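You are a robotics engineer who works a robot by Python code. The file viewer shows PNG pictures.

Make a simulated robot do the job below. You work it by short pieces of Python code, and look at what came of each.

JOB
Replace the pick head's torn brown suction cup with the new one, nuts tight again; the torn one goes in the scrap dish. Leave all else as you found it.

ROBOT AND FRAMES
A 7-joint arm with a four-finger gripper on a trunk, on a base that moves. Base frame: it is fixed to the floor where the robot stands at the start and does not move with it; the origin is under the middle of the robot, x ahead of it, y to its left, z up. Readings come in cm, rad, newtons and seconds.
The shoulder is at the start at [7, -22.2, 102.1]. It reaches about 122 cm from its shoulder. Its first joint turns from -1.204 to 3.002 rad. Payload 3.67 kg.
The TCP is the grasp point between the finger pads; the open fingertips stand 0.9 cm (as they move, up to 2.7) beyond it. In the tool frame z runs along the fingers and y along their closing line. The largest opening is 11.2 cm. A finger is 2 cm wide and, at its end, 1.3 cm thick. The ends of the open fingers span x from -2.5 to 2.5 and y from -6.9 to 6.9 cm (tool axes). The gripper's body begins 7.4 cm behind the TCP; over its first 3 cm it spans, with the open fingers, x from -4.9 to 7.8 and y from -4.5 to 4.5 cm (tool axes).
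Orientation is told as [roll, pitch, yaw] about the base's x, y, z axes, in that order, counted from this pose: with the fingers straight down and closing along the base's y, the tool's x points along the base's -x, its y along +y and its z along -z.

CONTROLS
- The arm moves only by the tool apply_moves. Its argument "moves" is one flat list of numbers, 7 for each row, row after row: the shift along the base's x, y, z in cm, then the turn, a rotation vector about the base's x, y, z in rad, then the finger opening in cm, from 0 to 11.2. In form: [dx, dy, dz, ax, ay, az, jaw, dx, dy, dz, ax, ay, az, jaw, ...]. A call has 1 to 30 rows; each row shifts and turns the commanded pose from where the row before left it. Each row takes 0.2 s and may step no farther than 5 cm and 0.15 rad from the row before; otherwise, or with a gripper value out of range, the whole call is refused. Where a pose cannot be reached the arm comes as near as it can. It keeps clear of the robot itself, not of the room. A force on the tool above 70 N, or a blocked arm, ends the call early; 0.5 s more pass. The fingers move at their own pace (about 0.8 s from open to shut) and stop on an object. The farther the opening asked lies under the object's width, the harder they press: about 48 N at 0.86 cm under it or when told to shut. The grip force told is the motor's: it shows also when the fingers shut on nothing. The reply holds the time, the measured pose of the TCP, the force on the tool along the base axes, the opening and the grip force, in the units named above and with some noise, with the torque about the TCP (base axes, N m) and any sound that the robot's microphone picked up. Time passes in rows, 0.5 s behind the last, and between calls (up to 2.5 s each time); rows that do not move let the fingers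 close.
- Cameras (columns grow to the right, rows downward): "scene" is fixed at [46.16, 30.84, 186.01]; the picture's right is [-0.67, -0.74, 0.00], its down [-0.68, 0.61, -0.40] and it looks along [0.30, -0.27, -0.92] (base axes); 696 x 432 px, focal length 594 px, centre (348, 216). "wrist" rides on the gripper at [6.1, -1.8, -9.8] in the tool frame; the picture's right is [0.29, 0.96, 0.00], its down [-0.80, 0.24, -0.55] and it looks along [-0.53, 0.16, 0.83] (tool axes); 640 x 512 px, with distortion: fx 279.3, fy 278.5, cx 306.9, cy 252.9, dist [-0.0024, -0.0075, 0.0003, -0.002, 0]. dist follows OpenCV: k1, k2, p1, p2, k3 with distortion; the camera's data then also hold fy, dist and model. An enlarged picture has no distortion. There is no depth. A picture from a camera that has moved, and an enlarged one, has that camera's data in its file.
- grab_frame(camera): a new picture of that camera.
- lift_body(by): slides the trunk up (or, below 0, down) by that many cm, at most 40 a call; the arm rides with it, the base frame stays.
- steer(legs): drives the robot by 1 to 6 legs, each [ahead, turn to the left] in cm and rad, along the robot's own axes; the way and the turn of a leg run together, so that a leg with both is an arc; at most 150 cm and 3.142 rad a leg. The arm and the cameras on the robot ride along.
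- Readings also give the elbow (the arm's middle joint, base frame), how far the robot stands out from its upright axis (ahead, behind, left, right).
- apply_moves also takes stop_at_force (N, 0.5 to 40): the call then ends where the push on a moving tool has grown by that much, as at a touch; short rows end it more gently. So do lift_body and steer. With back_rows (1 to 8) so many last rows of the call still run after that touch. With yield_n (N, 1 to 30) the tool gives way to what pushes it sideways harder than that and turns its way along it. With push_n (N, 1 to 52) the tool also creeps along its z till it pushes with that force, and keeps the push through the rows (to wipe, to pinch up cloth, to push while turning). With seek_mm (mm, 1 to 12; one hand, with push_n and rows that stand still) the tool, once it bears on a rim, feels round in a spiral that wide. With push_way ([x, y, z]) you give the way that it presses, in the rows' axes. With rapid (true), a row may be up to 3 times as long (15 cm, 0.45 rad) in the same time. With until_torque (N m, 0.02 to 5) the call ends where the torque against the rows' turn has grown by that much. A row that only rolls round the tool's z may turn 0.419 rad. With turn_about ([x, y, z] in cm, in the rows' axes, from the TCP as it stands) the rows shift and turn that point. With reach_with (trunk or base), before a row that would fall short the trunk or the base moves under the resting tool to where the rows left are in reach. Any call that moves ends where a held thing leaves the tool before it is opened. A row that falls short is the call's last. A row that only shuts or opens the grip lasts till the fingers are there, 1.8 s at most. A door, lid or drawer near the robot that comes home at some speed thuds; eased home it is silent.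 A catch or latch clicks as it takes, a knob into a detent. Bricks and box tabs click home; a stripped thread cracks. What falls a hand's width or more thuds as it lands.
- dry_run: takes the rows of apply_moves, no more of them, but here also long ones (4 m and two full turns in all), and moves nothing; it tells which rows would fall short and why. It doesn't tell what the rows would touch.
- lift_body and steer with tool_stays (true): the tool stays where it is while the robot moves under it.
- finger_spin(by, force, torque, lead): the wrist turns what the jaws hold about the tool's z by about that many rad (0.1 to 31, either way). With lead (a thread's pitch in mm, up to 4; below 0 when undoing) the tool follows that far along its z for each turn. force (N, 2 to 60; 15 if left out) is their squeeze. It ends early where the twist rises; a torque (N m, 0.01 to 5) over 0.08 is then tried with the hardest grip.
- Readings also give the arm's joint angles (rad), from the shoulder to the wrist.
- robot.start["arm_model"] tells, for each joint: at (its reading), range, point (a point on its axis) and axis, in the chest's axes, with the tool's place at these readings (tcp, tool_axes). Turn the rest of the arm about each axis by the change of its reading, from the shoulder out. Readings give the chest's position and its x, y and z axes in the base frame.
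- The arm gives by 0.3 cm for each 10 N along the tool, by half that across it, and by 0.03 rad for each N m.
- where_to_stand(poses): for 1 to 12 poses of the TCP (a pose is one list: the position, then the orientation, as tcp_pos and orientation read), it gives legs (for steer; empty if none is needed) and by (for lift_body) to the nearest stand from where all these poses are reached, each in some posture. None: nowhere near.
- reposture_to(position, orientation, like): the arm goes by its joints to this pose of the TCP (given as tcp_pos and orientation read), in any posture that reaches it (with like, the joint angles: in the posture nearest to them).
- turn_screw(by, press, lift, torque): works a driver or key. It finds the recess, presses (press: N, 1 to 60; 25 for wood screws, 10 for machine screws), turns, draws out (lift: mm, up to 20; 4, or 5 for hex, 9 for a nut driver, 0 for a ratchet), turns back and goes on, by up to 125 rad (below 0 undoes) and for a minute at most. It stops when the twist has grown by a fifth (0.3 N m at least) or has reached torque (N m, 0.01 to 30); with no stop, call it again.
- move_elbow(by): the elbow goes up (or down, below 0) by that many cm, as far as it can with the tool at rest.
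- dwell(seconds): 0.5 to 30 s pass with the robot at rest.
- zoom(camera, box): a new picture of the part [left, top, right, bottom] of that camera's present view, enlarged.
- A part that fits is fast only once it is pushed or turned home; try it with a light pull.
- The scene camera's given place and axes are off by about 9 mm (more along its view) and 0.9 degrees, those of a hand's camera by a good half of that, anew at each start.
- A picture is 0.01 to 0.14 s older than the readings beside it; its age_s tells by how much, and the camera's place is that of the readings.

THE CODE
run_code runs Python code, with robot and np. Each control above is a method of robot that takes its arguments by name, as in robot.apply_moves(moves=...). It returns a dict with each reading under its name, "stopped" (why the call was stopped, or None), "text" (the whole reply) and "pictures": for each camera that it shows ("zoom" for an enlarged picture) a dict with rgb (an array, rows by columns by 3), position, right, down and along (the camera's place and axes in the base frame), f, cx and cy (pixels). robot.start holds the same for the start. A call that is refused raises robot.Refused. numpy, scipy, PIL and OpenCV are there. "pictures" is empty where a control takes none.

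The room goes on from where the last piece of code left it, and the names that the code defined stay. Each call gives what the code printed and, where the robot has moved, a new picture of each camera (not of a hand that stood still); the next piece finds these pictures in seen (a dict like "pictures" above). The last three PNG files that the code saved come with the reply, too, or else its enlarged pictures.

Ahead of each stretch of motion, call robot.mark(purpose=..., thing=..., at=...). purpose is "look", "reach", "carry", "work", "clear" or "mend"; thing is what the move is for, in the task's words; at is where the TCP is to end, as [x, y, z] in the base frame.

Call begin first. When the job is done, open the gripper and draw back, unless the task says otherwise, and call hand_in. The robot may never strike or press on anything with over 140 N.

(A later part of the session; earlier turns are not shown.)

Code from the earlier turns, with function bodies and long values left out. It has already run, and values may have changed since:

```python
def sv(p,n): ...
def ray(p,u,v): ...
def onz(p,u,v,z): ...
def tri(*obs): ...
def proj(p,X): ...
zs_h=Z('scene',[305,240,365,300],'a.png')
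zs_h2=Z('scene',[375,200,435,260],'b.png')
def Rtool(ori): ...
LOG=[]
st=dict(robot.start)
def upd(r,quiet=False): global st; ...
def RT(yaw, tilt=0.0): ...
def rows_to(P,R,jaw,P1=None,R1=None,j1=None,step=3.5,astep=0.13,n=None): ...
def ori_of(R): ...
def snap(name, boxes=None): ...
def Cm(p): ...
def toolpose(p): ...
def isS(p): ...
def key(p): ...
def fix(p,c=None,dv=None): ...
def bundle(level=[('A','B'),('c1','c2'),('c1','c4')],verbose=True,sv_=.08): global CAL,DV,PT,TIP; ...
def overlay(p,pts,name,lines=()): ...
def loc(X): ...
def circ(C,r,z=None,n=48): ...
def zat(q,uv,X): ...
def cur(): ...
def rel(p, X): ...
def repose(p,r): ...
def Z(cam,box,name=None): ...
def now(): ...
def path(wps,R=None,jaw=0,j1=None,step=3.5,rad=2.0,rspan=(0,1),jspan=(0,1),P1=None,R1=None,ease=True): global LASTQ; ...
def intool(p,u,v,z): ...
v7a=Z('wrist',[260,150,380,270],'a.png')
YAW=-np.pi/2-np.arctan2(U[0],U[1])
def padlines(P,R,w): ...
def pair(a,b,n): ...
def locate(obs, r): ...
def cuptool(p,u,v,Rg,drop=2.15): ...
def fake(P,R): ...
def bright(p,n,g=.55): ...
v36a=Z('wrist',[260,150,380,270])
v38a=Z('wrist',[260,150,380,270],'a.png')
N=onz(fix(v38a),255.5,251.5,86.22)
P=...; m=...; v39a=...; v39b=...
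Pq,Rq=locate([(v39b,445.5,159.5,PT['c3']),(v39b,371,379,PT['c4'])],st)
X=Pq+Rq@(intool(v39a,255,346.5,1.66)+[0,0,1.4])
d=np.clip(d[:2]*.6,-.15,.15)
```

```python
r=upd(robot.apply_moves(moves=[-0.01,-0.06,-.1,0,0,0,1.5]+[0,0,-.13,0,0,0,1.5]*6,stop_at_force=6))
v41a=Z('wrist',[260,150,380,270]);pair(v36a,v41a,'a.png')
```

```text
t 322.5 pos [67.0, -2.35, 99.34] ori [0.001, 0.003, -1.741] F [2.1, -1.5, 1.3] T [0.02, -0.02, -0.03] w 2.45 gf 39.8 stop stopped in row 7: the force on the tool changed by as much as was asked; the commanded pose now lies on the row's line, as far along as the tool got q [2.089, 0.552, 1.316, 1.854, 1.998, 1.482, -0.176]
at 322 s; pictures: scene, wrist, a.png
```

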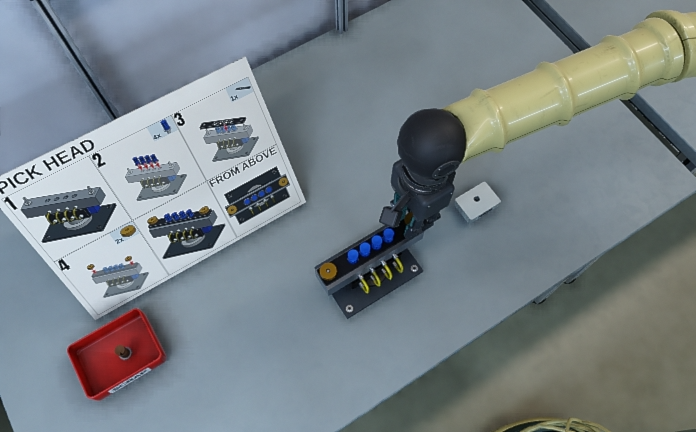

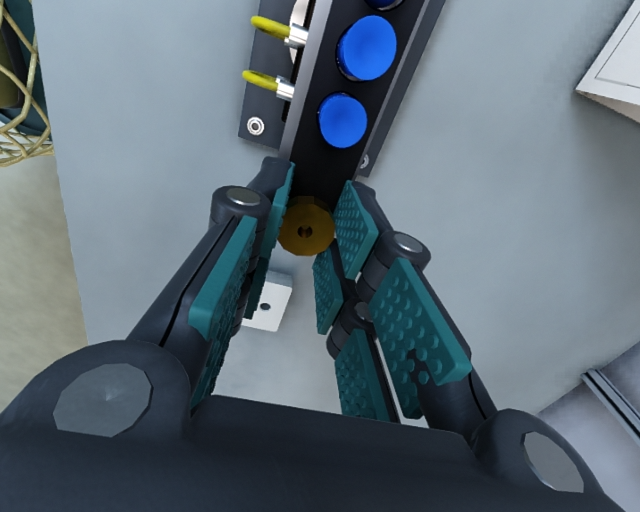

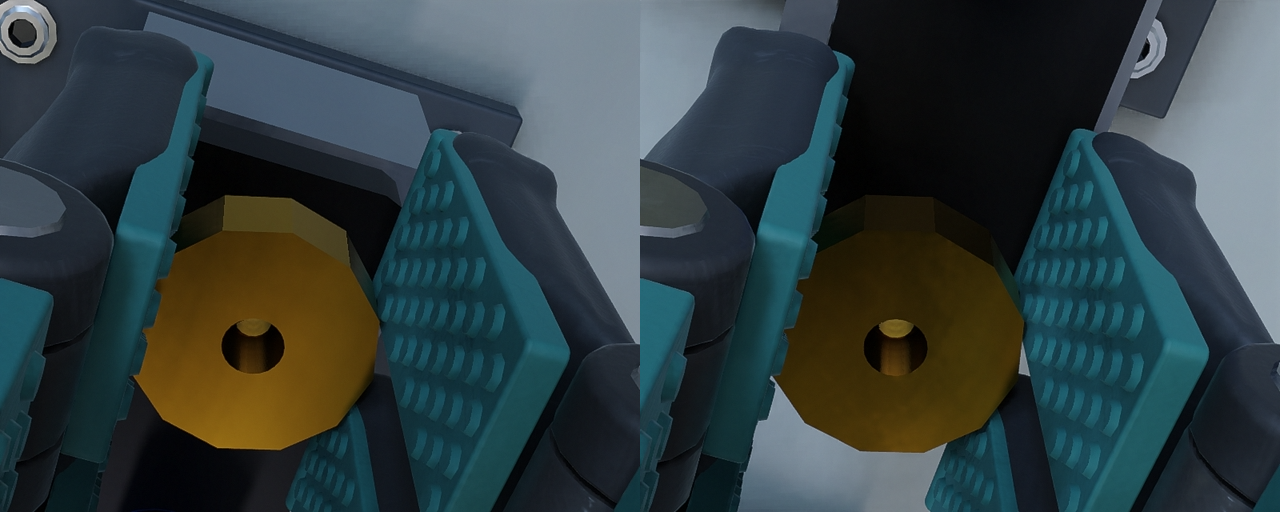

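```python
robot.mark(purpose='work',thing='right nut',at=[66.98,-2.3,98.95])
r=upd(robot.finger_spin(by=31,force=15,torque=0.6,lead=1.0));print(r['text'].split('chest axes')[1],r.get('mean force'))
v42a=Z('wrist',[260,150,380,270]);pair(v7a,v42a,'a.png')
print([ (x['time_s'],l) for x in LOG for l in x['text'].split('\n') if any(k in l.lower() for k in ('sound','heard','click','thud','crack'))])
```

```text
t 384.5 pos [66.94, -2.35, 98.82] ori [0.004, -0.004, -1.775] F [-0.7, -0.8, 0.2] T [0.0, -0.02, 0.0] w 3.7 gf 0.0 stop the twist at the wrist rose to the torque asked for q [2.175, 0.524, 1.199, 1.854, 2.054, 1.405, -0.175]
: [[1.0, -0.0001, -0.0002], [0.0001, 1.0, 0.0003], [0.0002, -0.0003, 1.0]]
fingers rolled: 26.075
strokes: 11
stopped: the twist at the wrist rose to the torque asked for [0.25, 0.64, 0.71]
[]
at 385 s; pictures: scene, wrist, a.png
```

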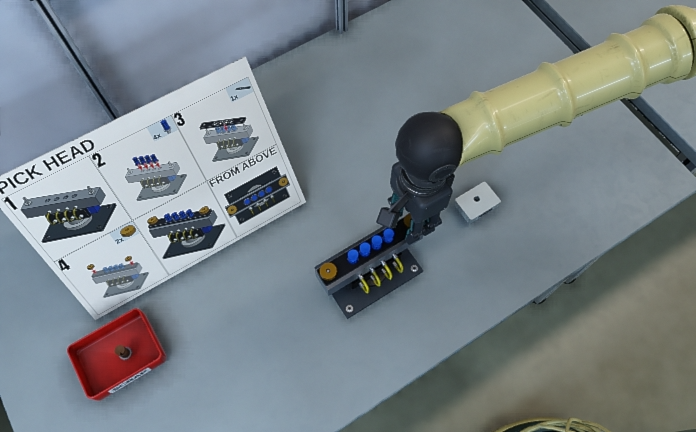

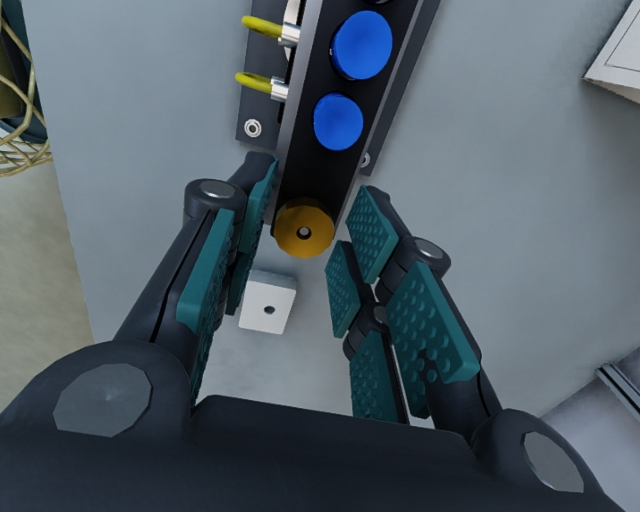

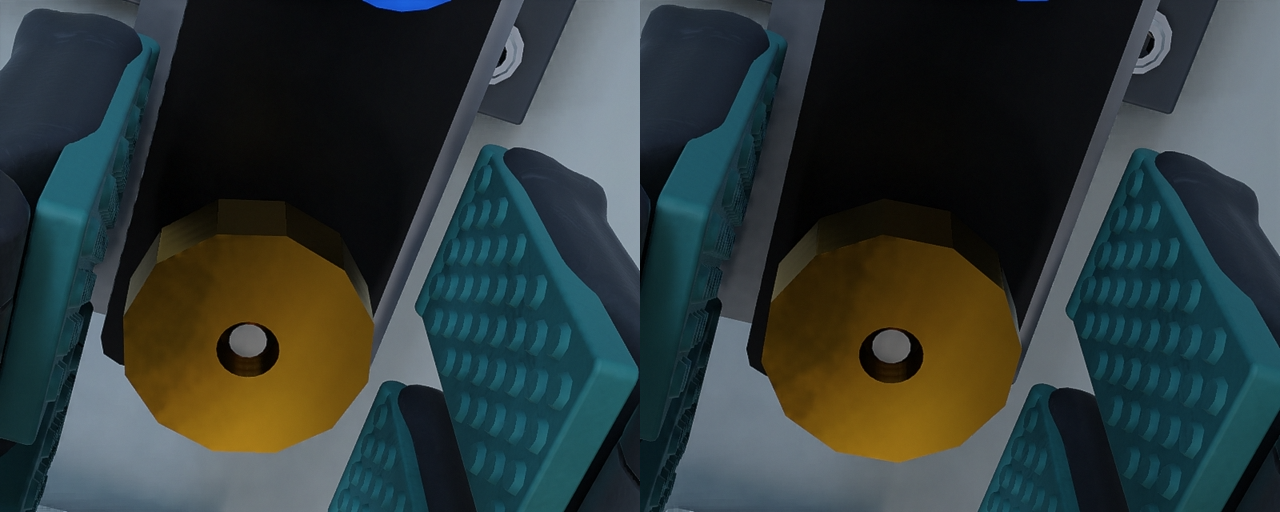

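```python
P,R=now();e=np.array([58.,-9.,116.])
robot.mark(purpose='clear',thing='pick head',at=[58,-9,116])
r=upd(robot.apply_moves(moves=path([P+[0,0,7],e],None,11.2,j1=3.7,rad=3,step=4.2,jspan=(.2,.9))))
f1=Z('scene',[305,240,365,300]);f2=Z('scene',[375,200,435,260]);pair(zs_h,f1,'a.png');pair(zs_h2,f2,'b.png')
pair(Z('scene',[55,295,180,410]),Z('scene',[440,170,520,235]),'c.png')
```

```text
t 387.0 pos [58.03, -8.85, 116.0] ori [0.002, -0.007, -1.775] F [0.5, 0.1, 0.3] T [-0.01, 0.0, -0.03] w 11.17 gf 0.0 stop None q [2.405, 0.668, 1.3, 1.908, 2.255, 1.634, -0.199]
at 387 s; pictures: scene, wrist, a.png, b.png, c.png
```

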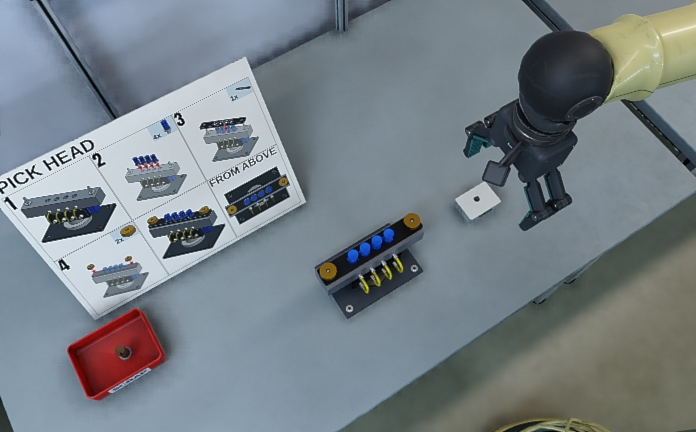

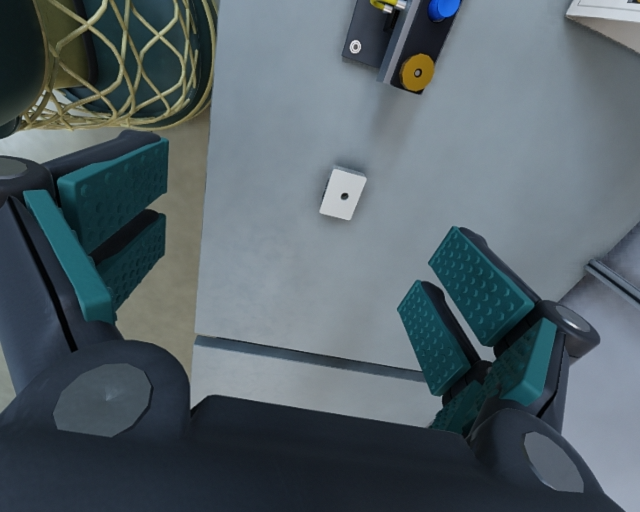

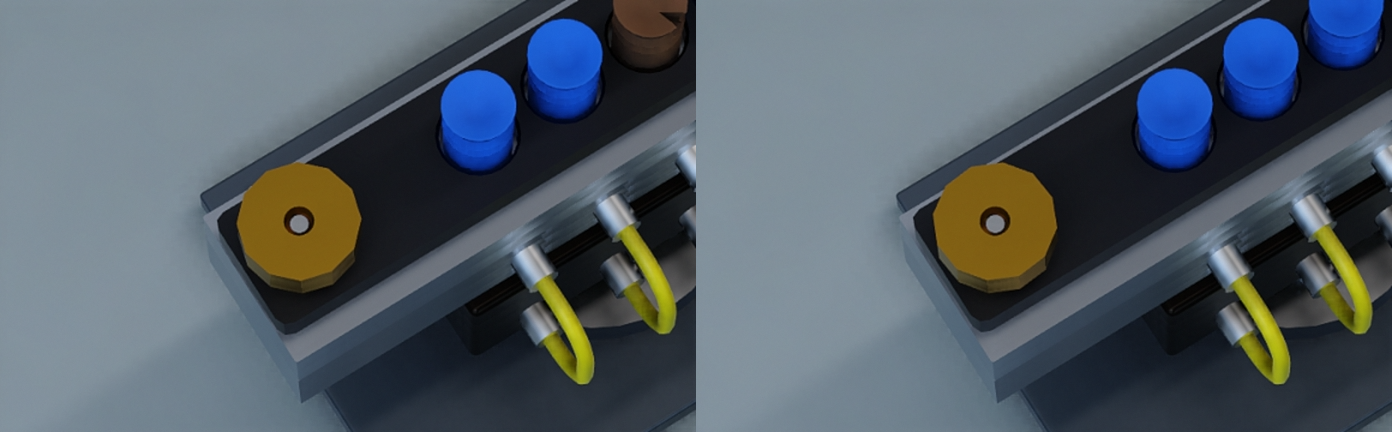

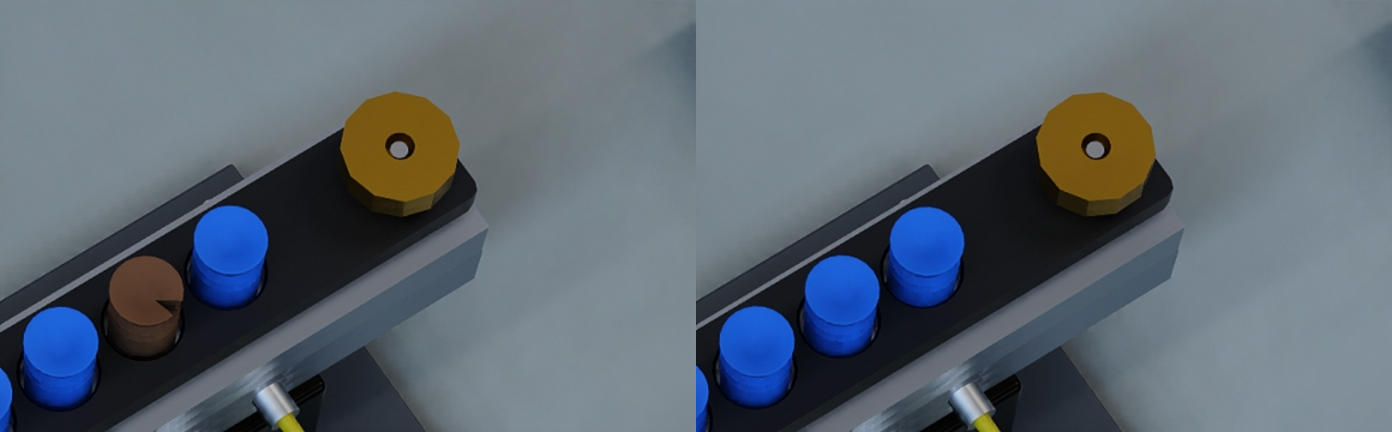

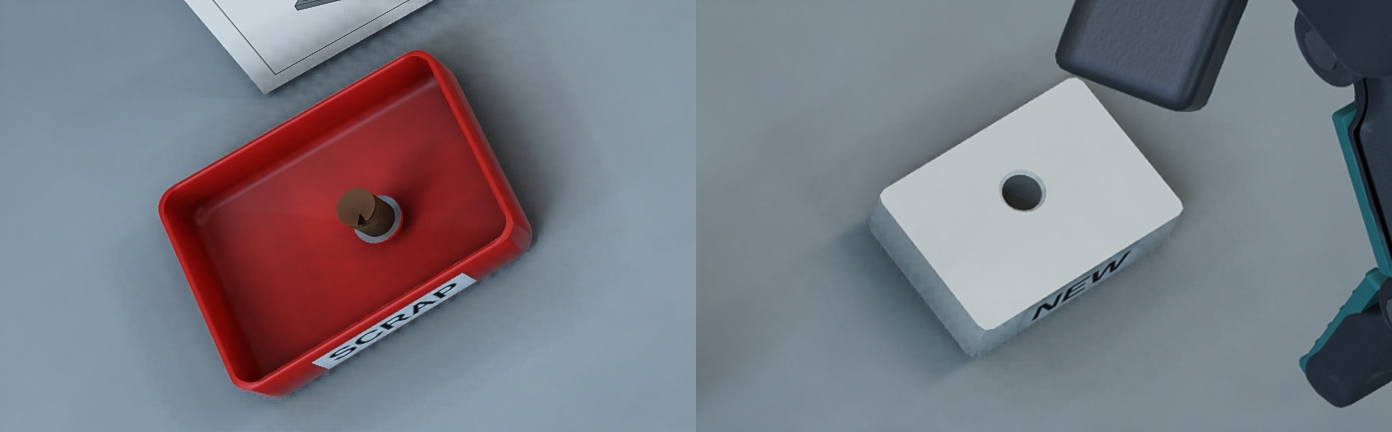

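Request:
hand_in()

```text
Handed in.
```

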